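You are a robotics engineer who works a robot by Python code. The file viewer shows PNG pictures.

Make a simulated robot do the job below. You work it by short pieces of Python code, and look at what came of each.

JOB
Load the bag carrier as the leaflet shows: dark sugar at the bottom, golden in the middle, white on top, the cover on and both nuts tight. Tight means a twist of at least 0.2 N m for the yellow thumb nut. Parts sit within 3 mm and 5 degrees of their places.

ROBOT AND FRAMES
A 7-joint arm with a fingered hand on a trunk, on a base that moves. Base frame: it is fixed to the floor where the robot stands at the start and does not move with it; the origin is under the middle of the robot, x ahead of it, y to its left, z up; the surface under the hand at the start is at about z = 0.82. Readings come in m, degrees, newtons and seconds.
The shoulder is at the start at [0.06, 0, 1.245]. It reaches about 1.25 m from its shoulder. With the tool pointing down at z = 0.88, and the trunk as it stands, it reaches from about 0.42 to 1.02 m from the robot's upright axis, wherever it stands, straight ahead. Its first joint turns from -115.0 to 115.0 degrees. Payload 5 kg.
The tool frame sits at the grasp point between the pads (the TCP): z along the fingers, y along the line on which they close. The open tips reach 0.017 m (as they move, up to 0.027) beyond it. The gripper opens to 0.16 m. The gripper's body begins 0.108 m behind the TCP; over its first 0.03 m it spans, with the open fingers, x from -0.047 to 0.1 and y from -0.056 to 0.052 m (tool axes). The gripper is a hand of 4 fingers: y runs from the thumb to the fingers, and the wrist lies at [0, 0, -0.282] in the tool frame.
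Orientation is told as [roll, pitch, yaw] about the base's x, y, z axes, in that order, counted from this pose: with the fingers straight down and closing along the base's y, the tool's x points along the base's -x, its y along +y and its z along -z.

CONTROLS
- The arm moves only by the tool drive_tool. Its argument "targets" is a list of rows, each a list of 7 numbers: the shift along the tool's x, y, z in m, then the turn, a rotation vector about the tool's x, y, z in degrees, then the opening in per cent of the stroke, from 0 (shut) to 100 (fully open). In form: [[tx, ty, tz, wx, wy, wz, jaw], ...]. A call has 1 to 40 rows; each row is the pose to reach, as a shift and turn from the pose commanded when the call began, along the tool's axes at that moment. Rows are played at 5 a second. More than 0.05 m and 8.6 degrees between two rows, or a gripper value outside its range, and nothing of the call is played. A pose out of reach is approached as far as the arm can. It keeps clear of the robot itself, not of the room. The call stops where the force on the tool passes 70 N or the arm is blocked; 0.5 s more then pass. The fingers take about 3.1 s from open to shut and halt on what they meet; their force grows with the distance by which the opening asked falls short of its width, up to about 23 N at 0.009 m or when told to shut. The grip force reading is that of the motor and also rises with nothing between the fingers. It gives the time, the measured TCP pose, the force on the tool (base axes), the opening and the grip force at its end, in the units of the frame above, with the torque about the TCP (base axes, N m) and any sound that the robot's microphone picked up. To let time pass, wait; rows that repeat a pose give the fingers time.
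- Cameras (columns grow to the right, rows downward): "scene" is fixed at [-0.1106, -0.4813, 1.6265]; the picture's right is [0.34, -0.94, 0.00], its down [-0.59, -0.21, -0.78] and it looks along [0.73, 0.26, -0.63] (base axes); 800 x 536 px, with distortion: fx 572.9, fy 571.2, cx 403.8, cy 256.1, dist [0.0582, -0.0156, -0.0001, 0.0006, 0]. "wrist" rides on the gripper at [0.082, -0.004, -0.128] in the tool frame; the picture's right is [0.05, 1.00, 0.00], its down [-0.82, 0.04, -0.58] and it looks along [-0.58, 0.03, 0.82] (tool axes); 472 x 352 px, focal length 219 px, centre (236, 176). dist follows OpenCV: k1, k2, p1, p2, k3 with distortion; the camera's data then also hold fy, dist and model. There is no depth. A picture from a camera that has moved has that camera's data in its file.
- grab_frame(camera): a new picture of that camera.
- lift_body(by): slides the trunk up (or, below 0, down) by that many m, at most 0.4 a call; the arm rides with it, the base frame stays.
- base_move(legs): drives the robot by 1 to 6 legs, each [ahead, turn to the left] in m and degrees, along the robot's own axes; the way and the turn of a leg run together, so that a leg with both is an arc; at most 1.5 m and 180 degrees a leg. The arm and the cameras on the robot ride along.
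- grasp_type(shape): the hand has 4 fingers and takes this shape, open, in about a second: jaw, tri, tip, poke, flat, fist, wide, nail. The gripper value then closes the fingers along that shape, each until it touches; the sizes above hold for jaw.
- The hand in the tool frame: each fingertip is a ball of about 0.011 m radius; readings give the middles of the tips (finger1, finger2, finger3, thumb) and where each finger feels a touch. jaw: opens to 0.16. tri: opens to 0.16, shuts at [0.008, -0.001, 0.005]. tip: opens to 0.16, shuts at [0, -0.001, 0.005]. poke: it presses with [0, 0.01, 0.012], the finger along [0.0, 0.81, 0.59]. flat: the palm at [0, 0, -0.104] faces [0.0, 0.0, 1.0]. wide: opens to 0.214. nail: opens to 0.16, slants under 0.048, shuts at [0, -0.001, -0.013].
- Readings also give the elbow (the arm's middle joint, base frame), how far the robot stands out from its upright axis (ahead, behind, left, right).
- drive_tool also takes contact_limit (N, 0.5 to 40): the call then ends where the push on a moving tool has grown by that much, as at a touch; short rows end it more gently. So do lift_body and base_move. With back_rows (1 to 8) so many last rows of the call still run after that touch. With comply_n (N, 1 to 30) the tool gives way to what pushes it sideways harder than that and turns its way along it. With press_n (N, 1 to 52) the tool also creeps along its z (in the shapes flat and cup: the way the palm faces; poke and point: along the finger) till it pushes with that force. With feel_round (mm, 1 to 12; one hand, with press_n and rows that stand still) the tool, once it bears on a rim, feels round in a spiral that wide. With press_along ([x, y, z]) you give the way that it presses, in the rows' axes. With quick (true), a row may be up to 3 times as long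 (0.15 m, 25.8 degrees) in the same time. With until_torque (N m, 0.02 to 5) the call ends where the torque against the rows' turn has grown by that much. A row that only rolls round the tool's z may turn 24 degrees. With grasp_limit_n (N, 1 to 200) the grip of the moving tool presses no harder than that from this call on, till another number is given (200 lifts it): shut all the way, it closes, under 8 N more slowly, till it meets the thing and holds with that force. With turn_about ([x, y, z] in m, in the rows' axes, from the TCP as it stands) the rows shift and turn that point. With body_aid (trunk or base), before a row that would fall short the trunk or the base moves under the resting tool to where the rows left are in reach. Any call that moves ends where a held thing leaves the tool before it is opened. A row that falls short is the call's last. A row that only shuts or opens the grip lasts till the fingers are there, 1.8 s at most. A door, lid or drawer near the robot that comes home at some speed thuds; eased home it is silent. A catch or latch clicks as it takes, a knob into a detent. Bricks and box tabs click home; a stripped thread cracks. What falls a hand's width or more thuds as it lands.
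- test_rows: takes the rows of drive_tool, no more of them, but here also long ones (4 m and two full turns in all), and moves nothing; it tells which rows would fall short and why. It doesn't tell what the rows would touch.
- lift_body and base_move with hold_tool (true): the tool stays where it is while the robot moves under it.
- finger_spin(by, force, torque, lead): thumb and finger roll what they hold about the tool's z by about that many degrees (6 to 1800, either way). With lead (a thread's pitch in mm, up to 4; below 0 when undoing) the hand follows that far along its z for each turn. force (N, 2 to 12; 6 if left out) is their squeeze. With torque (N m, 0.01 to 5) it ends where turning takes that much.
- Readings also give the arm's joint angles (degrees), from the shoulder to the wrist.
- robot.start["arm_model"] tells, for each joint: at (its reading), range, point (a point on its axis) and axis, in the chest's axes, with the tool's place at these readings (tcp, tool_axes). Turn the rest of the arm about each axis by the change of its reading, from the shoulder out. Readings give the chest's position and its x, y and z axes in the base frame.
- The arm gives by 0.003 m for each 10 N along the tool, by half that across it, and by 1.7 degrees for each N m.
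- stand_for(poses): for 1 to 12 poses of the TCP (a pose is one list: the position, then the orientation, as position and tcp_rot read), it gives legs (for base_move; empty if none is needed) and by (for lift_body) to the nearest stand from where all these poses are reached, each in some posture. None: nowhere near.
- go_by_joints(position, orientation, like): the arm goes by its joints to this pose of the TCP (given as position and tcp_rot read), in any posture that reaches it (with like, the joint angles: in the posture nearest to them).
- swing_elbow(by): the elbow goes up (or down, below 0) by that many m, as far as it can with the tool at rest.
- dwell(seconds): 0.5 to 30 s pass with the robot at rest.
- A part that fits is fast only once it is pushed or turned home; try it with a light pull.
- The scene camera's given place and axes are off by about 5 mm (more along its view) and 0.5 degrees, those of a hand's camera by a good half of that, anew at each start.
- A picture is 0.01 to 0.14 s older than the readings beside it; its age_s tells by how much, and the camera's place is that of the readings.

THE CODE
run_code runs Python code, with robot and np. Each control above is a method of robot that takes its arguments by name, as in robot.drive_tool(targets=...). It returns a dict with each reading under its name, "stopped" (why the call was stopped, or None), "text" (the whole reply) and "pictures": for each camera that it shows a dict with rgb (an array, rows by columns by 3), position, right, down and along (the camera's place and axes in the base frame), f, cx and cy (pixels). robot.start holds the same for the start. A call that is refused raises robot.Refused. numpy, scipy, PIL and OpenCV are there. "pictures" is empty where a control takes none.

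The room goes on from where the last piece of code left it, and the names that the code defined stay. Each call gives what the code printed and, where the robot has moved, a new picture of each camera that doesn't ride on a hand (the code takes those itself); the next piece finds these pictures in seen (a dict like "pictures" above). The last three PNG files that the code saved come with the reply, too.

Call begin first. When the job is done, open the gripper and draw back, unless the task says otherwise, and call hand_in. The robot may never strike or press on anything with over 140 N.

Request:
begin()

```text
The code runs in /workdir/runs/start0.
time_s: 0.0
position: [0.6382, -0.0183, 1.1459]
tcp_rot: [0.1, 0.0, 0.1]
wrist_force: [0.3, 0.7, -0.9]
wrist_torque: [0.0, 0.0, -0.01]
grip_width: 0.16
finger_force: 0.0
shape: jaw
fingertips: [[0.0307, 0.0903, 0.0071], [0.0, 0.0895, 0.0068], [-0.0294, 0.0897, 0.0067], [-0.0006, -0.0922, 0.0031]]
joint angles: [21.6, 20.7, 23.7, 112.4, -10.8, 49.0, -82.2]
elbow: [0.2635, -0.0621, 1.6998]
trunk travel left (down, up): [-0.6, 0.39]
robot x, y, heading: [0.0003, -0.001, 0.1]
stands out: [0.697, 0.31, 0.35, 0.35]
chest position: [-0.0007, 0.0015, 1.2458]
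chest axes: [[1.0, 0.0, -0.0001], [0.0, 1.0, 0.0], [0.0001, 0.0, 1.0]]
at 0 s; pictures: scene
```

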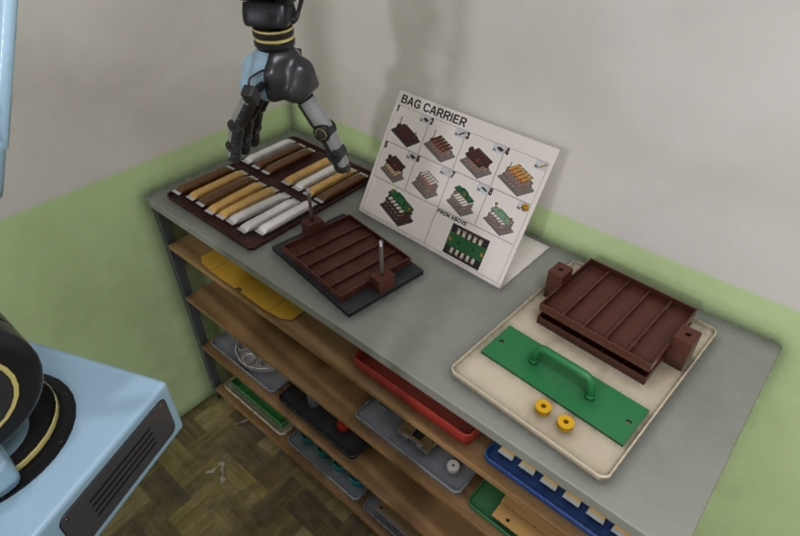

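```python
print(robot.start.keys())
print(robot.start['arm_model'])
from PIL import Image
r=robot.grab_frame(camera='wrist')
print(r['text'])
p=r['pictures']['wrist']
print({k:v for k,v in p.items() if k!='rgb'})
Image.fromarray(p['rgb']).resize((944,704),Image.LANCZOS).save('w.png')
s=robot.start['pictures']['scene']
print({k:v for k,v in s.items() if k!='rgb'})
Image.fromarray(s['rgb']).crop((340,70,580,300)).resize((1200,1150),Image.LANCZOS).save('s1.png')
Image.fromarray(s['rgb']).crop((140,110,440,330)).resize((1200,880),Image.LANCZOS).save('s2.png')
```

```text
dict_keys(['stopped', 'text', 'time_s', 'position', 'tcp_rot', 'wrist_force', 'wrist_torque', 'grip_width', 'finger_force', 'shape', 'fingertips', 'joint angles', 'elbow', 'trunk travel left (down, up)', 'robot x, y, heading', 'stands out', 'chest position', 'chest axes', 'pictures', 'arm_model'])
{'at': [21.56, 20.68, 23.68, 112.43, -10.76, 49.01, -82.15], 'range': [[-112.0, 112.0], [-18.0, 155.0], [-147.0, 147.0], [2.0, 147.0], [-164.0, 164.0], [-115.0, 115.0], [-172.0, 172.0]], 'point': [[0.0599, -0.0001, -0.0999], [0.0599, -0.0001, 0.0001], [0.1091, -0.0195, 0.1402], [0.2646, -0.0623, 0.4532], [0.4036, -0.0512, 0.3885], [0.6379, -0.0187, 0.183], [0.6379, -0.0186, 0.113]], 'axis': [[0.0001, 0.0, -1.0], [0.3674, 0.9301, 0.0001], [0.3283, -0.1298, 0.9356], [-0.013, 0.9898, 0.1418], [0.7478, 0.1038, -0.6558], [-0.1367, 0.9906, 0.0009], [0.0001, 0.0009, -1.0]], 'slides': [False, False, False, False, False, False, False], 'tcp': [0.6379, -0.0184, -0.0987], 'tool_axes': [[-1.0, -0.0002, -0.0001], [-0.0002, 1.0, 0.0009], [0.0001, 0.0009, -1.0]]}
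taken
{'position': array([ 0.5571, -0.0224,  1.2735]), 'right': array([-0.0526,  0.9987,  0.0012]), 'down': array([0.8156, 0.0422, 0.577 ]), 'along': array([ 0.5762,  0.0313, -0.8168]), 'f': 219.1, 'cx': 236.0, 'cy': 176.0, 'age_s': 0.089}
{'position': array([-0.1106, -0.4813,  1.6265]), 'right': array([ 0.3359, -0.9419,  0.    ]), 'down': array([-0.5915, -0.211 , -0.7782]), 'along': array([ 0.733 ,  0.2614, -0.628 ]), 'f': 572.9, 'cx': 403.8, 'cy': 256.1, 'fy': 571.2, 'dist': array([ 0.0582, -0.0156, -0.0001,  0.0006,  0.    ]), 'model': 'radial', 'age_s': 0.082}
at 0 s; pictures: w.png, s1.png, s2.png
```

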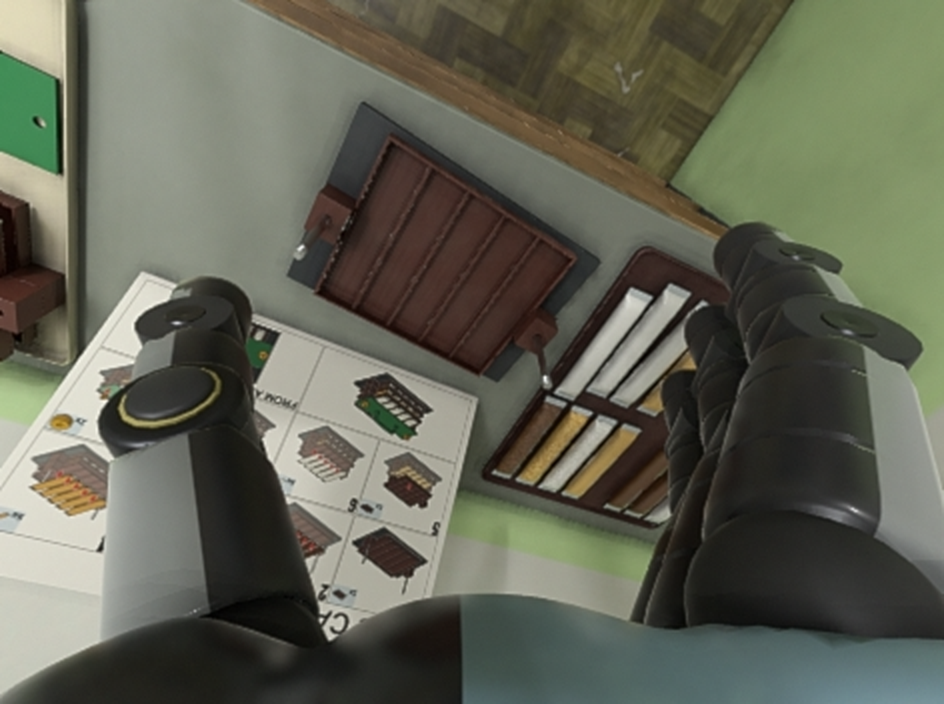

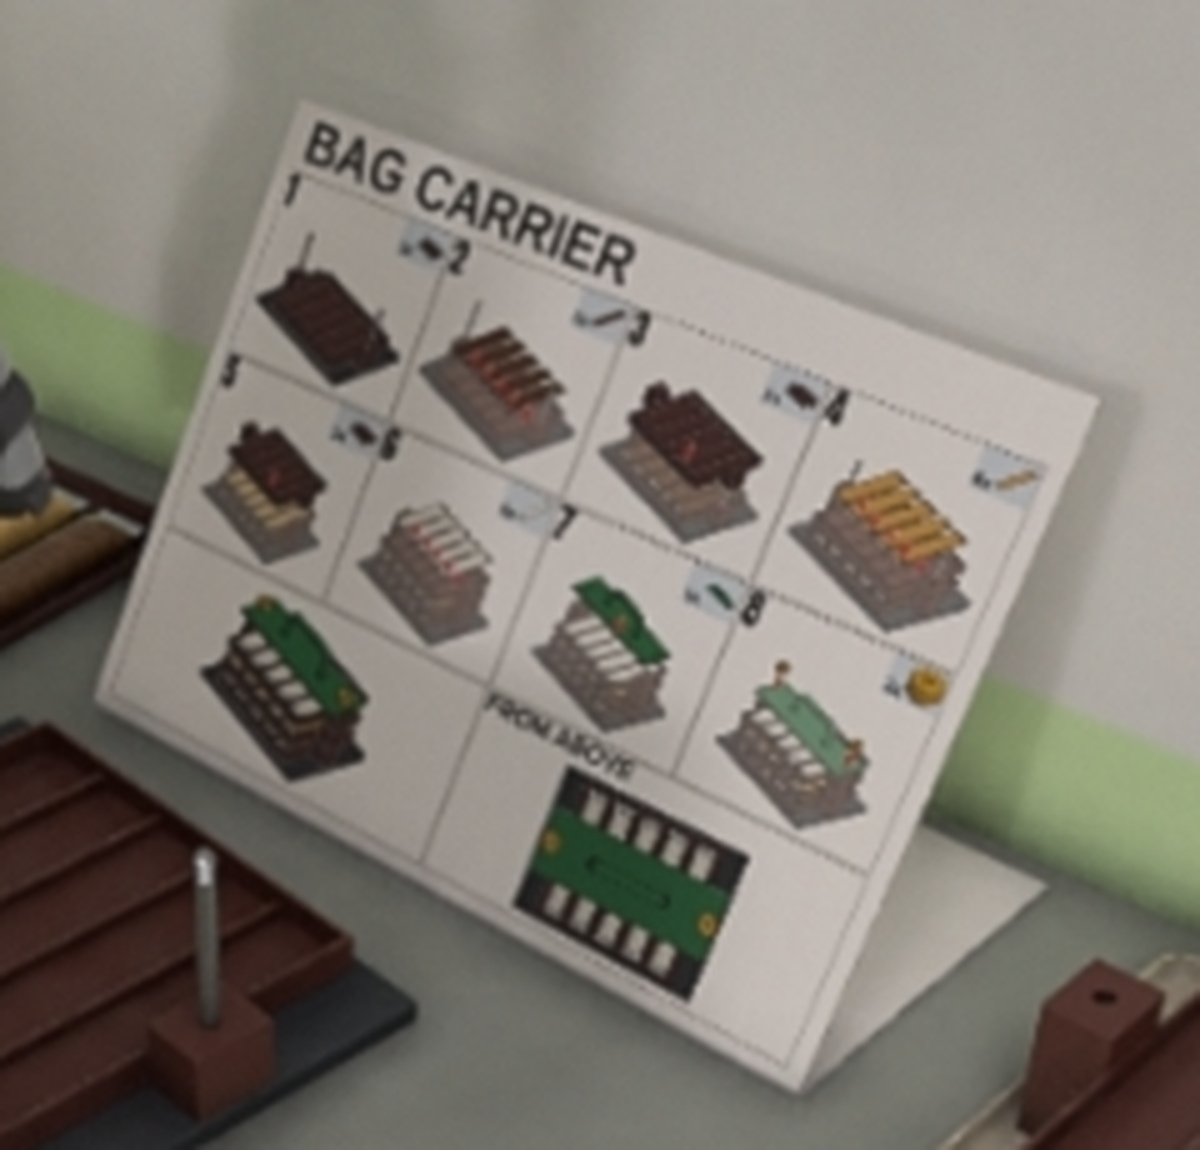

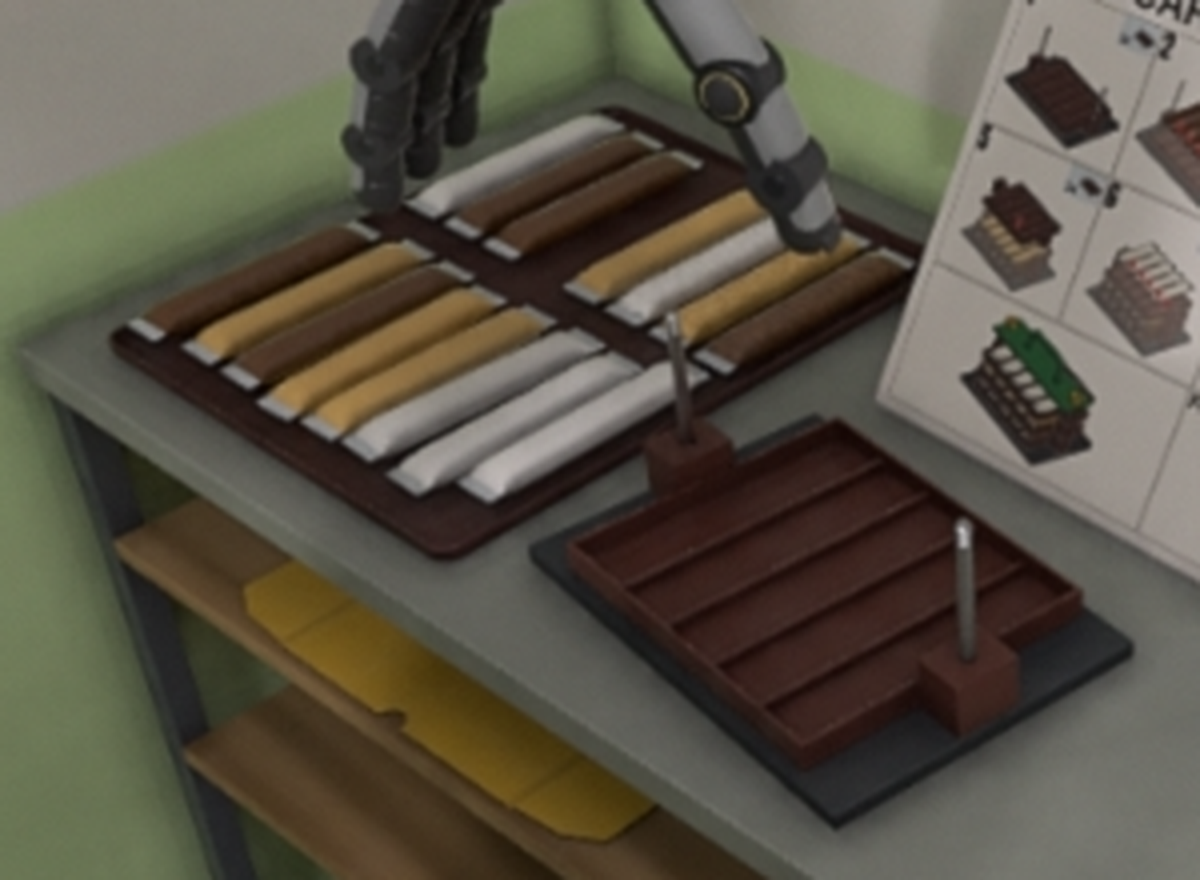

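```python
import cv2, pickle, os
from scipy.spatial.transform import Rotation as Rot
from PIL import Image, ImageDraw
np.set_printoptions(precision=4,suppress=True,linewidth=160)
R0=np.diag([-1.,1.,-1.])
def rpy2R(rpy): return Rot.from_euler('xyz',rpy,degrees=True).as_matrix()@R0
def R2rpy(R): return Rot.from_matrix(R@R0.T).as_euler('xyz',degrees=True)
def ray(c,u,v):
    K=np.array([[c['f'],0,c['cx']],[0,c.get('fy',c['f']),c['cy']],[0,0,1]])
    d=np.array(c.get('dist',np.zeros(5)),float)
    x,y=cv2.undistortPoints(np.array([[[u,v]]],float),K,d)[0,0]
    r=x*c['right']+y*c['down']+c['along']
    return r/np.linalg.norm(r)
def onz(c,u,v,z):
    r=ray(c,u,v); t=(z-c['position'][2])/r[2]; return c['position']+t*r
def proj(c,P):
    P=np.atleast_2d(np.array(P,float))-c['position']
    X=np.stack([P@c['right'],P@c['down'],P@c['along']],1)
    x=X[:,0]/X[:,2]; y=X[:,1]/X[:,2]
    if 'dist' in c:
        k1,k2,p1,p2,k3=c['dist']; r2=x*x+y*y; k=1+k1*r2+k2*r2**2+k3*r2**3
        x,y=x*k+2*p1*x*y+p2*(r2+2*x*x), y*k+p1*(r2+2*y*y)+2*p2*x*y
    return np.stack([c['f']*x+c['cx'],c.get('fy',c['f'])*y+c['cy']],1)
def tri(obs):
    A=np.zeros((3,3));b=np.zeros(3)
    for c,u,v in obs:
        r=ray(c,u,v);M=np.eye(3)-np.outer(r,r);A+=M;b+=M@c['position']
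    P=np.linalg.solve(A,b)
    return P,[np.round(proj(c,P)[0]-[u,v],1) for c,u,v in obs]
S0=robot.start['pictures']['scene']
for n,(u,v,z) in dict(tab1=(145,199,.82),tab2=(294,130,.82),tab3=(781,347,.82),tabf=(620,530,.82),base1=(273,248,.825),base2=(349,315,.825),base3=(423,272,.825),base4=(345,215,.825),leaf1=(360,210,.82),leaf2=(500,288,.82),leaf3=(549,247,.82),nut1=(543,406,.835),nut2=(565,422,.835),cov1=(482,352,.83),cov2=(624,445,.83),cov3=(649,411,.83),cov4=(510,326,.83),bt1=(167,196,.825),bt2=(251,249,.825),bt3=(292,137,.825)).items():
    print(n,onz(S0,u,v,z))
Image.fromarray(S0['rgb']).crop((440,240,740,490)).resize((1200,1000),Image.LANCZOS).save('s1.png')
```

```text
tab1 [0.828  0.5479 0.82  ]
tab2 [1.2992 0.379  0.82  ]
tab3 [ 0.8121 -0.8875  0.82  ]
tabf [ 0.3591 -0.6325  0.82  ]
base1 [0.7531 0.1408 0.825 ]
base2 [ 0.6137 -0.1082  0.825 ]
base3 [ 0.7873 -0.205   0.825 ]
base4 [0.9277 0.0416 0.825 ]
leaf1 [0.9667 0.0187 0.82  ]
leaf2 [ 0.7979 -0.371   0.82  ]
leaf3 [ 0.973  -0.4459  0.82  ]
nut1 [ 0.5181 -0.501   0.835 ]
nut2 [ 0.4992 -0.5388  0.835 ]
cov1 [ 0.6033 -0.3785  0.83  ]
cov2 [ 0.4922 -0.6297  0.83  ]
cov3 [ 0.572  -0.6646  0.83  ]
cov4 [ 0.6858 -0.4134  0.83  ]
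bt1 [0.8524 0.4994 0.825 ]
bt2 [0.7333 0.1854 0.825 ]
bt3 [1.2477 0.3576 0.825 ]
at 0 s; pictures: s1.png
```

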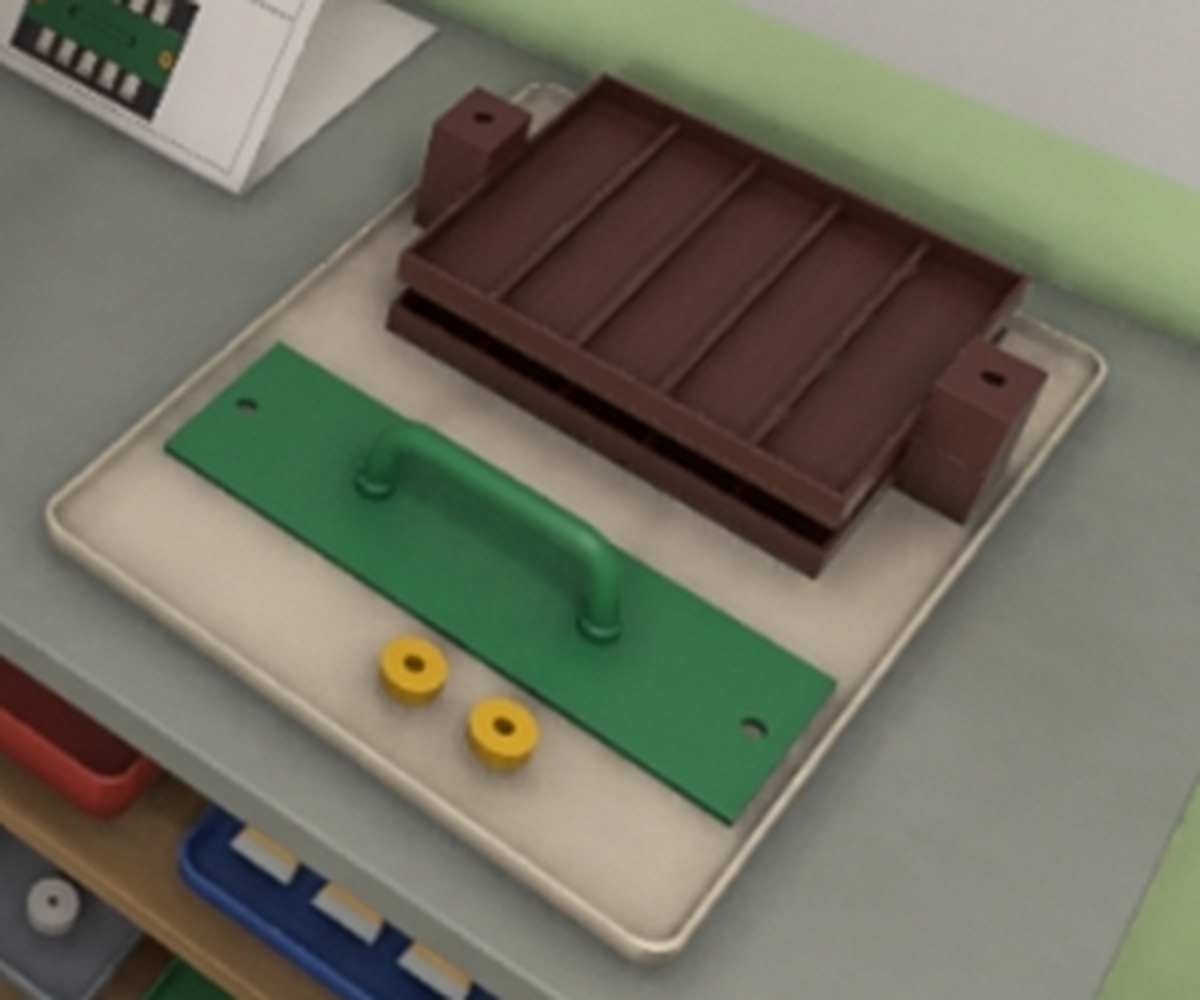

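```python
class St: pass
st=St(); st.r=robot.start; st.jaw=100.; st.n=0
def upd(r,v=False):
    if 'position' in r: st.r=r
    if r.get('stopped'): print('STOPPED:',r['stopped'])
    if v: print(r['text'])
    return r
def P(): return np.array(st.r['position'],float)
def RR(): return rpy2R(st.r['tcp_rot'])
def brief(tag=''):
    r=st.r; print(tag,'t',r['time_s'],'p',r['position'],'rot',r['tcp_rot'],'F',r['wrist_force'],'T',r['wrist_torque'],'w',r['grip_width'],'ff',r['finger_force'])
def mkrows(p,R,jaw,step,rstep,ease=True):
    p0,Rc=P(),RR()
    d=Rc.T@(np.array(p,float)-p0); w=Rot.from_matrix(Rc.T@R).as_rotvec(degrees=True)
    k=1.5 if ease else 1
    n=int(max(1,np.ceil(k*np.linalg.norm(d)/step),np.ceil(k*np.linalg.norm(w)/rstep)))
    ts=np.arange(1,n+1)/n
    if ease: ts=ts*ts*(3-2*ts)
    return [[*map(float,d*t),*map(float,w*t),float(jaw)] for t in ts]
def go(p=None,R=None,jaw=None,step=0.04,rstep=8,ease=True,hold=0,v=False,**kw):
    if p is None: p=P()
    if R is None: R=RR()
    if jaw is None: jaw=st.jaw
    st.jaw=jaw
    rows=mkrows(p,R,jaw,step,rstep,ease)
    if len(rows)+hold>40:
        pm=(P()+np.array(p))/2; Rm=RR()@Rot.from_rotvec(Rot.from_matrix(RR().T@R).as_rotvec()/2).as_matrix()
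        r=go(pm,Rm,jaw,step,rstep,ease,0,v,**kw)
        if r.get('stopped'): return r
        return go(p,R,jaw,step,rstep,ease,hold,v,**kw)
    rows+= [rows[-1]]*hold
    r=upd(robot.drive_tool(targets=rows,**kw),v)
    if 'contact_limit' not in kw and 'press_n' not in kw and np.linalg.norm(P()-p)>0.004: print('OFF by',P()-p); print(r['text'])
    return r
def test(p,R):
    rows=mkrows(p,R,st.jaw,0.05,8.5,False)[:40]
    return robot.test_rows(targets=rows)['text']
PICS={}
def snap(name,cam='wrist',save=True,sc=2.5):
    r=robot.grab_frame(camera=cam); c=r['pictures'][cam]; c['tcp']=P(); c['R']=RR(); PICS[name]=c
    if save: show(c,name,sc=sc)
    return c
def show(c,name,box=None,sc=2.5,pts=None,lines=None,gain=1.0):
    im=c['rgb']
    if gain!=1: im=(255*(im/255.)**(1/gain)).astype(np.uint8)
    im=Image.fromarray(im)
    if box is None: box=(0,0,im.width,im.height)
    im=im.crop(box); im=im.resize((int(im.width*sc),int(im.height*sc)),Image.BICUBIC)
    d=ImageDraw.Draw(im)
    f=lambda q:((q[0]+.5-box[0])*sc-.5,(q[1]+.5-box[1])*sc-.5)
    if pts is not None:
        for q in proj(c,pts):
            x,y=f(q); d.line([x-4,y,x+4,y],fill=(0,255,255)); d.line([x,y-4,x,y+4],fill=(0,255,255))
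    if lines is not None:
        for L in lines: d.line([f(q) for q in proj(c,L)],fill=(0,255,255))
    im.save(name+'.png')
CAMP=np.array([0.082,-0.004,-0.128])
th=-22.5
ctr=np.array([0.882,-0.176,0.82]); nrm=np.array([np.cos(np.radians(th)),np.sin(np.radians(th)),0])
lc=ctr+nrm*0.06+[0,0,0.135]
Rv=rpy2R([0,-15,th])
camp=lc-nrm*0.27+[0,0,0.18]
p=camp-Rv@CAMP
print(p,Rv)
print(test(p,Rv))
```

```text
[ 0.7933 -0.1349  1.0326] [[-0.8924  0.3827  0.2391]
 [ 0.3696  0.9239 -0.099 ]
 [-0.2588  0.     -0.9659]]
every row is in reach
fingertips at the last pose, as now bent (base frame): [[0.802, -0.042, 1.018], [0.829, -0.053, 1.026], [0.856, -0.064, 1.034], [0.759, -0.221, 1.029]]
at 0 s; pictures: scene
```

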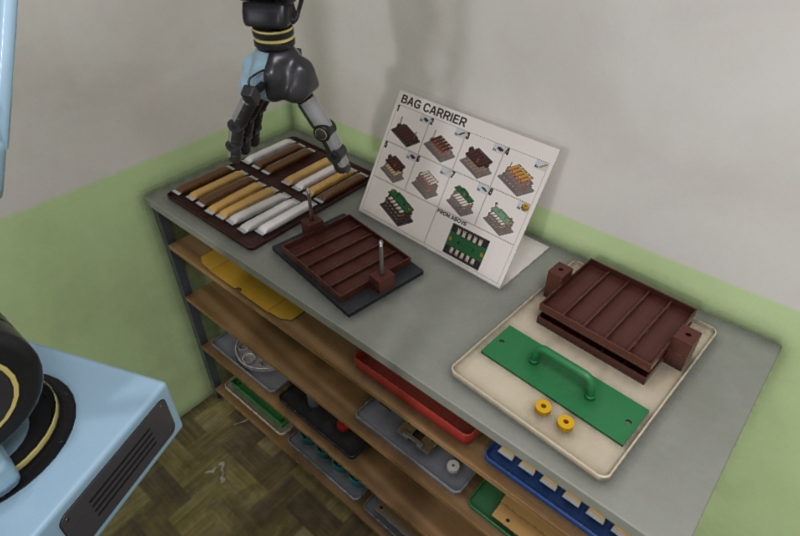

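```python
Rv=rpy2R([0,-35,th])
camp=lc-nrm*0.24+[0,0,0.17]
p=camp-Rv@CAMP
print(p, test(p,Rv))
go(p,Rv); brief()
c=snap('leaf1',save=False)
Image.fromarray(c['rgb']).rotate(180).resize((1416,1056),Image.LANCZOS).save('w.png')
```

```text
[ 0.8471 -0.1572  1.0672] every row is in reach
fingertips at the last pose, as now bent (base frame): [[0.862, -0.067, 1.045], [0.885, -0.076, 1.062], [0.908, -0.086, 1.079], [0.813, -0.243, 1.064]]
 t 2.5 p [0.8468, -0.1571, 1.068] rot [0.2, -34.9, -22.8] F [-0.2, -0.8, -0.3] T [0.02, -0.02, 0.04] w 0.16 ff 0.0
at 2 s; pictures: scene, w.png
```

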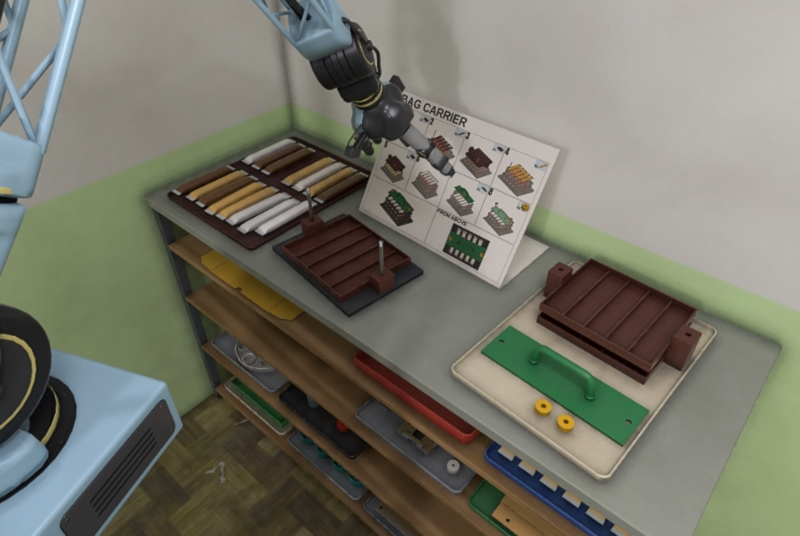

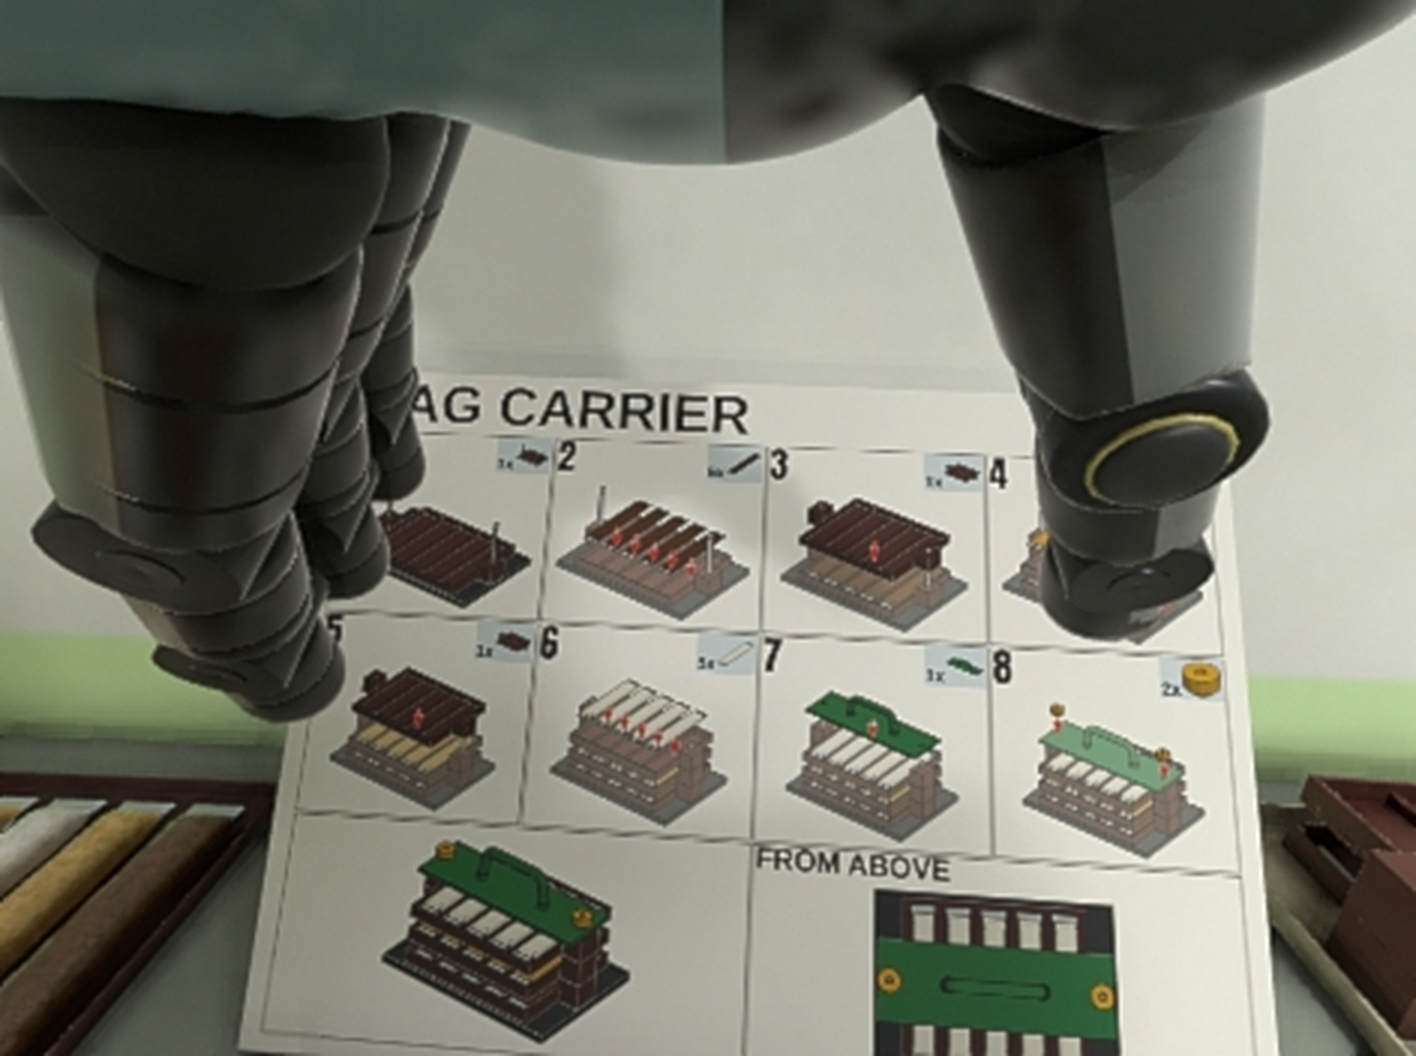

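```python
go([0.55,-0.05,1.2],rpy2R([0,0,-10])); brief()
go([0.42,0.25,1.2],rpy2R([0,45,10])); brief()
c=snap('fl1',sc=2)
print(st.r['text'])
print(c['along'])
```

```text
t 5.5 p [0.5497, -0.0491, 1.1979] rot [-0.4, -0.2, -10.0] F [-0.1, -0.1, 0.1] T [0.0, -0.02, -0.02] w 0.16 ff 0.1
 t 8.6 p [0.4205, 0.2487, 1.2023] rot [0.6, 45.0, 10.4] F [-1.2, 0.8, 0.5] T [0.02, -0.01, -0.02] w 0.16 ff 0.1
time_s: 8.6
position: [0.4205, 0.2487, 1.2023]
tcp_rot: [0.6, 45.0, 10.4]
wrist_force: [-1.2, 0.8, 0.5]
wrist_torque: [0.02, -0.01, -0.02]
grip_width: 0.16
finger_force: 0.1
shape: jaw
fingertips: [[0.0293, 0.0904, 0.0056], [0.0004, 0.0895, 0.0054], [-0.0299, 0.0905, 0.0054], [-0.0006, -0.0922, 0.0031]]
joint angles: [0.2, 29.4, 34.8, 106.7, 2.9, 89.8, -64.0]
elbow: [0.337, 0.0239, 1.6604]
joints allow a turn about the tool's z of: [260.0, -170.0]
trunk travel left (down, up): [-0.6, 0.39]
robot x, y, heading: [0.0003, -0.001, 0.1]
stands out: [0.685, 0.31, 0.355, 0.35]
chest position: [-0.0008, 0.0016, 1.2458]
chest axes: [[1.0, 0.0, 0.0], [0.0, 1.0, -0.0002], [0.0, 0.0002, 1.0]]
[-0.1743  0.0046 -0.9847]
at 9 s; pictures: scene, fl1.png
```

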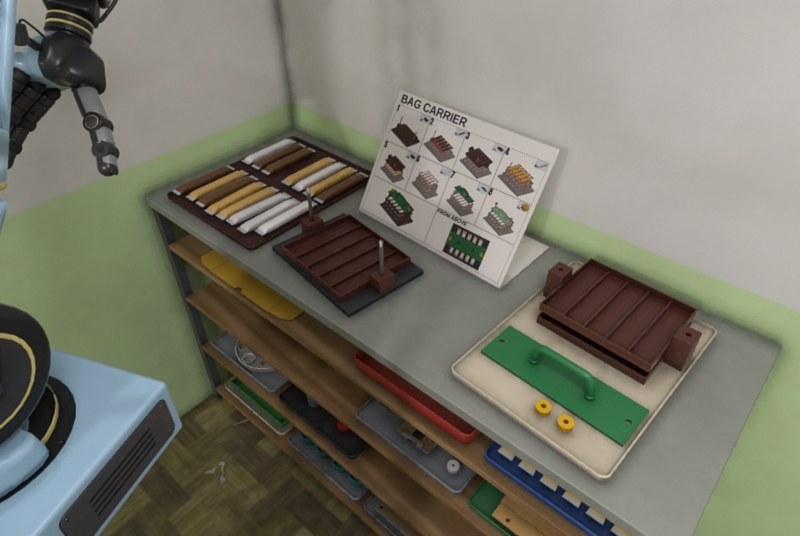

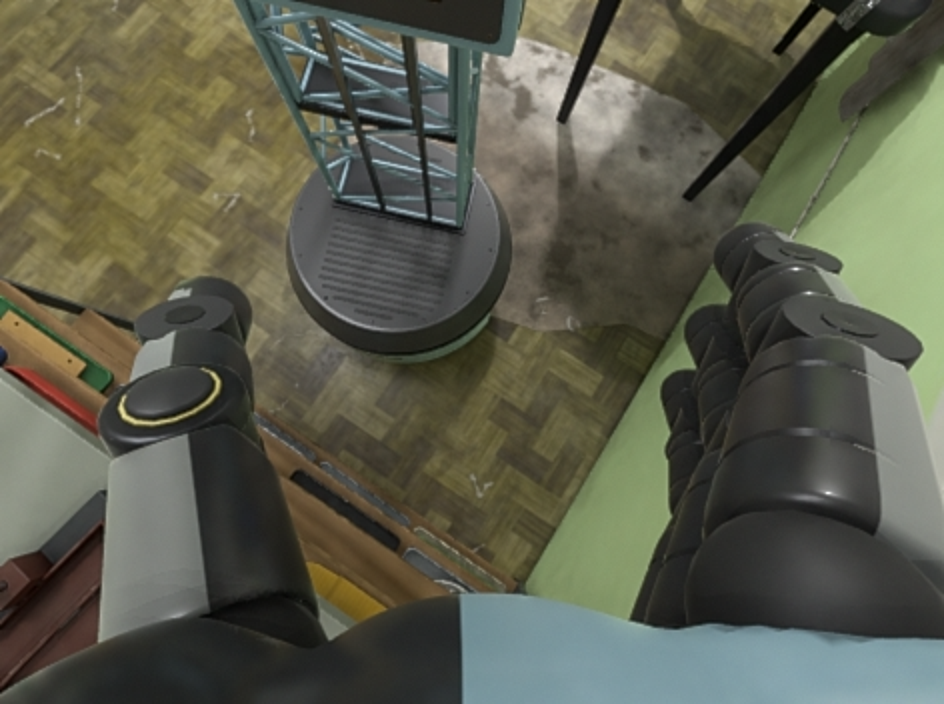

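```python
TH=-21.6
U=np.array([np.cos(np.radians(TH)),np.sin(np.radians(TH)),0]);V=np.array([-U[1],U[0],0])
uv=lambda p:np.array([np.dot(p,U),np.dot(p,V),p[2]])
fuv=lambda u,v,z:u*U+v*V+np.array([0,0,z])
c=PICS['fl1']
for n,(a,b) in dict(leg1=(565,122),leg2=(688,198),wall1=(525,590),wall2=(700,290),shelf=(260,415),shelf2=(510,590),base=(410,362)).items():
    print(n,uv(onz(c,a/2,b/2,0)))
print(uv(onz(S0,175,425,1.1)),uv(onz(S0,165,385,1.14)))
```

```text
leg1 [-0.7498  0.1327  0.    ]
leg2 [-0.7502  0.6286  0.    ]
wall1 [0.5962 0.8267 0.    ]
wall2 [-0.4865  0.8196  0.    ]
shelf [ 0.6202 -0.1035  0.    ]
shelf2 [0.6197 0.7904 0.    ]
base [0.2389 0.1738 0.    ]
[ 0.1897 -0.0642  1.1   ] [ 0.2007 -0.0449  1.14  ]
at 9 s; pictures: none, as the robot has not moved
```

```python
go([0.55,0.0,1.22],rpy2R([0,0,0])); brief()
r=upd(robot.base_move(legs=[[0,-111.7],[-0.28,0],[0,90],[0.10,0]]),True)
print(uv(np.array([*r['robot x, y, heading'][:2],0])))
```

```text
t 11.1 p [0.5502, 0.0, 1.2203] rot [-0.2, -0.1, 0.2] F [0.0, 0.2, 0.0] T [-0.01, -0.01, 0.02] w 0.16 ff 0.0
time_s: 22.8
position: [0.7078, 0.0277, 1.2218]
tcp_rot: [-0.4, -0.3, -21.1]
wrist_force: [-0.7, 0.7, 1.0]
wrist_torque: [-0.01, -0.03, 0.0]
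grip_width: 0.16
finger_force: 0.1
shape: jaw
fingertips: [[0.0293, 0.0904, 0.0056], [0.0004, 0.0895, 0.0054], [-0.0299, 0.0905, 0.0054], [-0.0006, -0.0922, 0.0031]]
joint angles: [22.3, 6.0, 24.0, 120.3, -3.5, 54.1, -86.5]
elbow: [0.3311, 0.1527, 1.7366]
trunk travel left (down, up): [-0.6, 0.39]
robot x, y, heading: [0.1997, 0.2284, -21.3]
stands out: [0.603, 0.31, 0.35, 0.35]
chest position: [0.1947, 0.2254, 1.2441]
chest axes: [[0.9323, -0.3616, 0.001], [0.3616, 0.9323, 0.0], [-0.0009, 0.0004, 1.0]]
[0.1016 0.2859 0.    ]
at 23 s; pictures: scene
```

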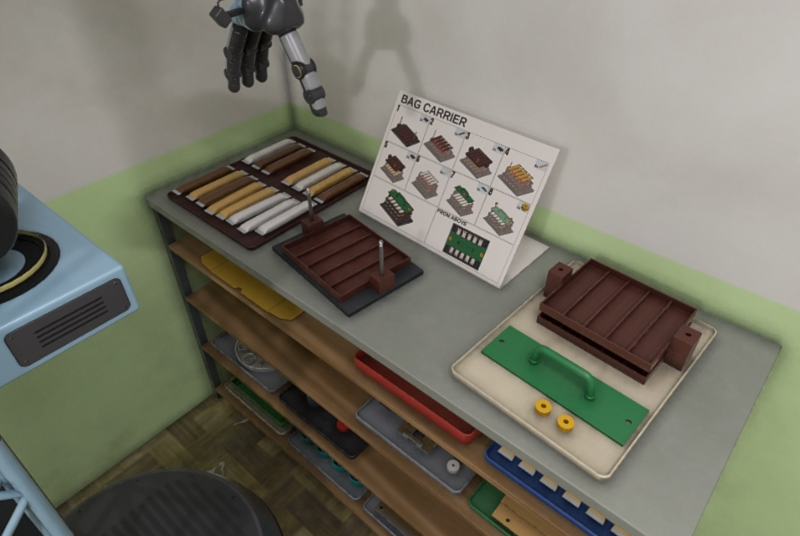

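```python
def viewpose(target,dist,pitch,yaw,row=110):
    R=Rot.from_euler('z',yaw,degrees=True).as_matrix()@rpy2R([0,pitch,0])
    al=np.array([-0.577,0.031,0.816]); dn=np.array([-0.816,0.042,-0.577])
    d=al+dn*(row-176)/219.; d/=np.linalg.norm(d)
    camp=np.array(target)-R@d*dist
    return camp-R@CAMP,R
CC=np.array([0.770,-0.033,0.83])
for nm,(pi,ya,di) in dict(c1=(20,-28,0.32),c2=(0,-28,0.33),c3=(10,-88,0.33)).items():
    p,R=viewpose(CC,di,pi,ya); print(nm,p,uv(p))
    go(p,R,hold=1); brief(); snap(nm)
```

```text
c1 [ 0.806  -0.054   1.0015] [0.7693 0.2465 1.0015]
 t 25.1 p [0.8081, -0.0532, 1.0007] rot [0.2, 20.1, -27.8] F [0.0, -0.1, -0.2] T [0.01, 0.0, 0.0] w 0.16 ff 0.1
c2 [ 0.7492 -0.024   1.0149] [0.7054 0.2535 1.0149]
 t 26.6 p [0.7481, -0.0255, 1.0165] rot [-0.1, 0.2, -28.1] F [-0.5, -0.6, 1.6] T [-0.03, -0.01, 0.0] w 0.16 ff 0.1
c3 [ 0.7685 -0.0429  1.016 ] [0.7304 0.2431 1.016 ]
 t 29.4 p [0.7687, -0.0421, 1.0139] rot [0.2, 9.8, -88.3] F [0.4, 0.6, -0.4] T [-0.01, -0.03, 0.01] w 0.16 ff 0.2
at 29 s; pictures: scene, c1.png, c2.png, c3.png
```

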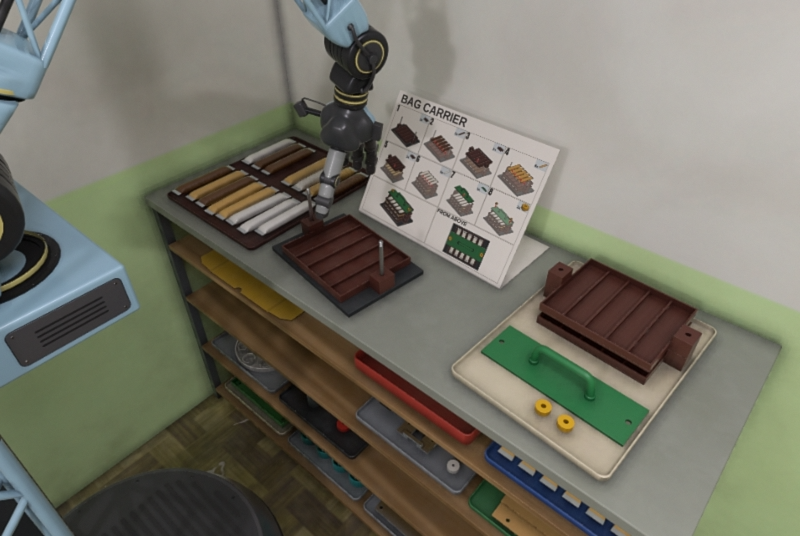

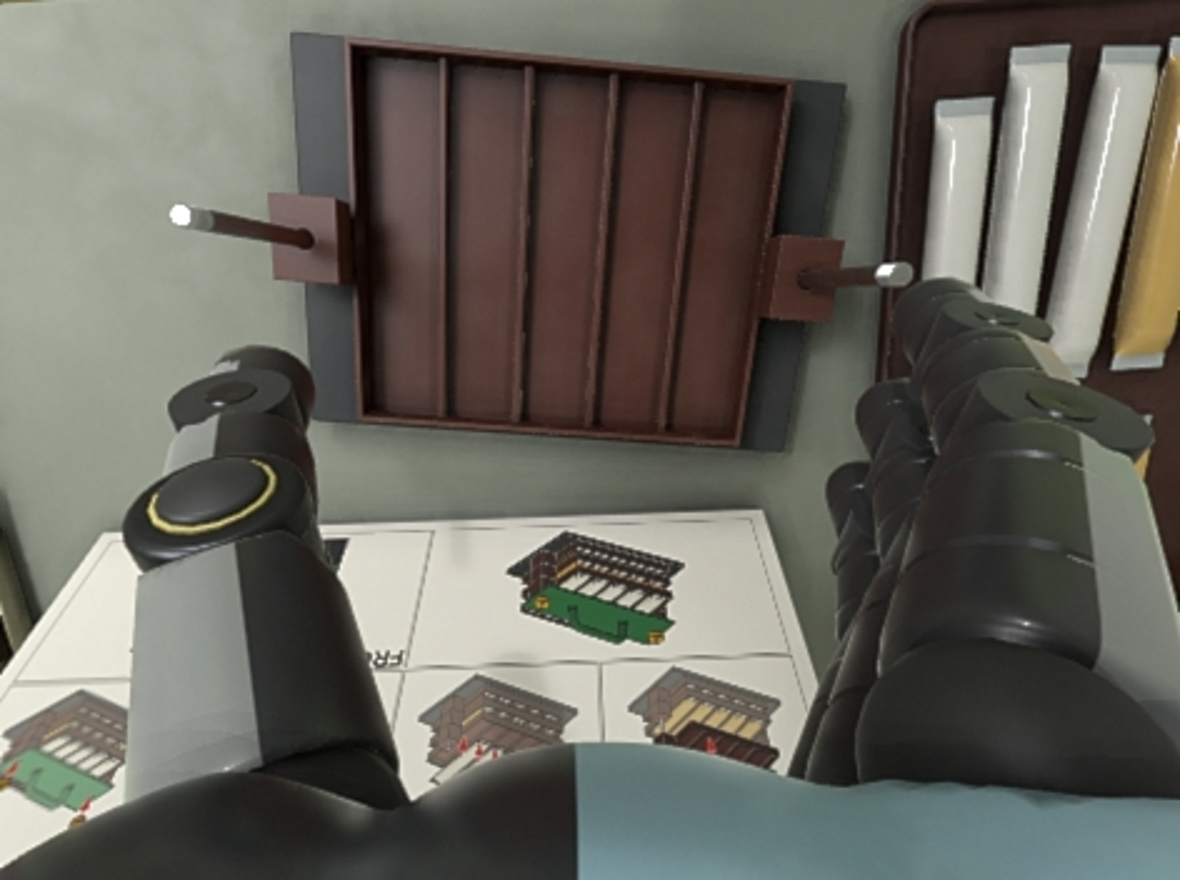

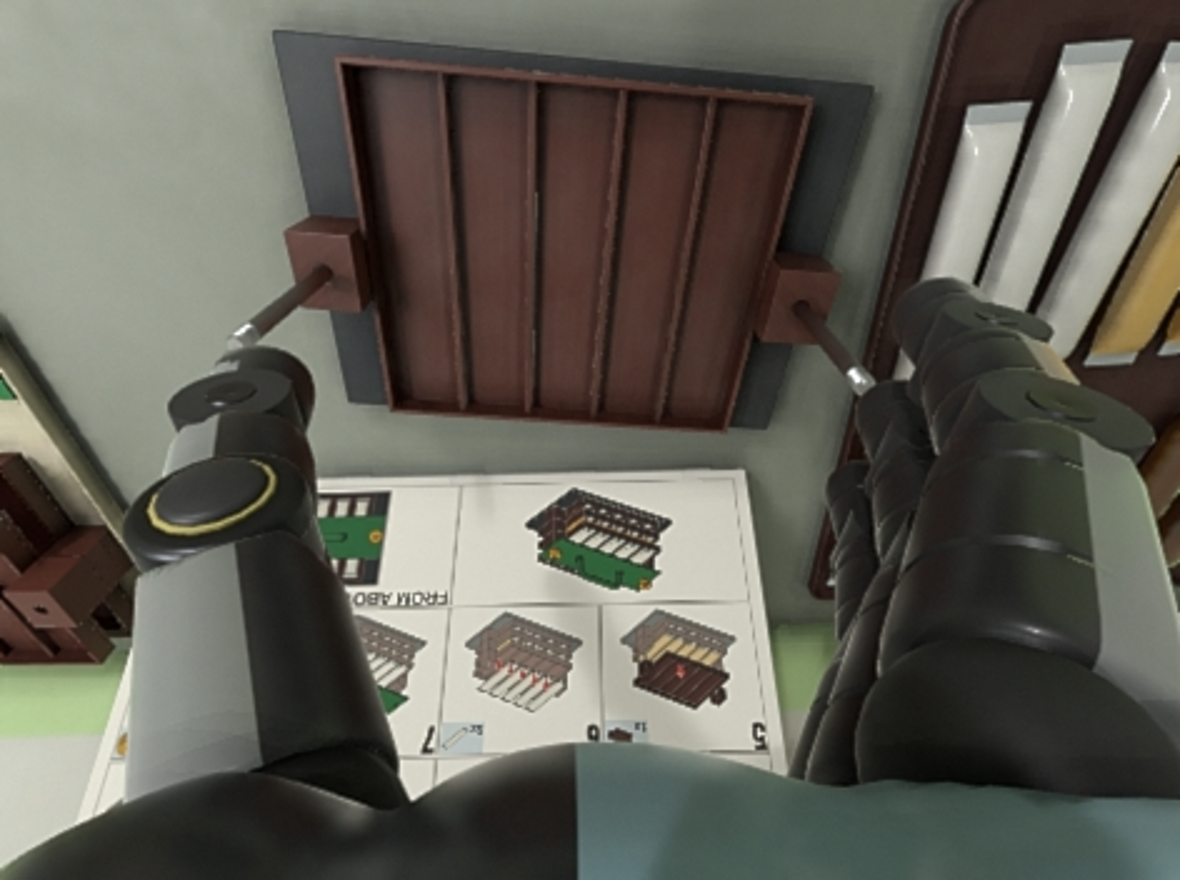

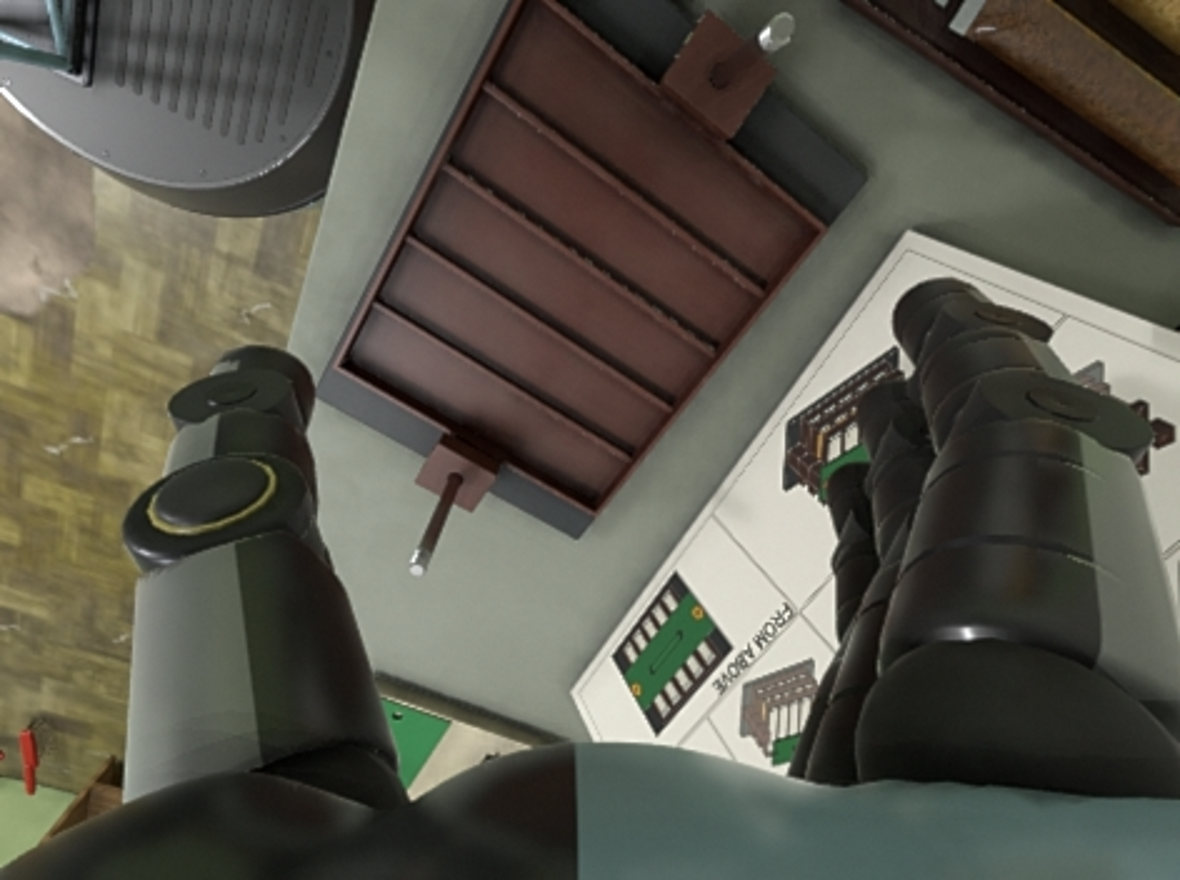

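```python
go(P()+[0,0,0.03])
for nm,(pi,ya,di,row) in dict(c4=(0,-118,0.36,125),c5=(-25,-28,0.33,110),c6=(0,42,0.37,120)).items():
    p,R=viewpose(CC+[0,0,0.02],di,pi,ya,row); print(nm,p,uv(p))
    go(p,R,hold=2); brief(); snap(nm)
for k,c in PICS.items():
    Rc=np.stack([c['right'],c['down'],c['along']],1)
    print(k,c['R'].T@(c['position']-c['tcp']),(c['R'].T@Rc).T.ravel())
```

```text
c4 [0.7922 0.0161 1.0553] [0.7306 0.3066 1.0553]
 t 31.9 p [0.7919, 0.0142, 1.0554] rot [-0.2, -0.1, -118.2] F [0.2, -1.6, -0.3] T [0.02, -0.01, 0.01] w 0.16 ff 0.1
c5 [0.682  0.0117 1.008 ] [0.6298 0.262  1.008 ]
 t 36.0 p [0.6859, 0.0127, 1.0078] rot [0.8, -24.3, -29.5] F [-0.5, 0.8, 0.9] T [0.01, 0.03, 0.01] w 0.16 ff 0.0
c6 [ 0.735  -0.0689  1.0675] [0.7087 0.2065 1.0675]
 t 40.0 p [0.7345, -0.0717, 1.0674] rot [-0.1, 0.3, 42.0] F [0.4, -0.3, -0.1] T [0.01, 0.0, 0.0] w 0.16 ff 0.0
leaf1 [ 0.0821 -0.0047 -0.1274] [ 0.0525  0.9986  0.0024 -0.8157  0.0444 -0.5767 -0.5761  0.0283  0.8169]
fl1 [ 0.0814 -0.0049 -0.1257] [ 0.0511  0.9986  0.0025 -0.8161  0.0432 -0.5763 -0.5757  0.0274  0.8173]
c1 [ 0.0813 -0.0049 -0.126 ] [ 0.0489  0.9988  0.0019 -0.8151  0.0411 -0.5779 -0.5773  0.0267  0.8162]
c2 [ 0.0817 -0.0045 -0.1263] [ 0.0537  0.9985  0.0003 -0.8153  0.0442 -0.5772 -0.5765  0.0307  0.8165]
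c3 [ 0.0812 -0.0054 -0.1284] [ 0.054   0.9985  0.0002 -0.8153  0.0443 -0.5773 -0.5765  0.031   0.8165]
c4 [ 0.0809 -0.0041 -0.1284] [ 0.0537  0.9985 -0.0005 -0.8161  0.0436 -0.5762 -0.5754  0.0313  0.8173]
c5 [ 0.0803 -0.0041 -0.1278] [ 0.0509  0.9988  0.0002 -0.8151  0.0417 -0.5778 -0.5771  0.0293  0.8163]
c6 [ 0.0818 -0.0038 -0.1276] [ 0.0529  0.9986  0.0013 -0.8151  0.0439 -0.5778 -0.5771  0.0295  0.8161]
at 40 s; pictures: scene, c4.png, c5.png, c6.png
```

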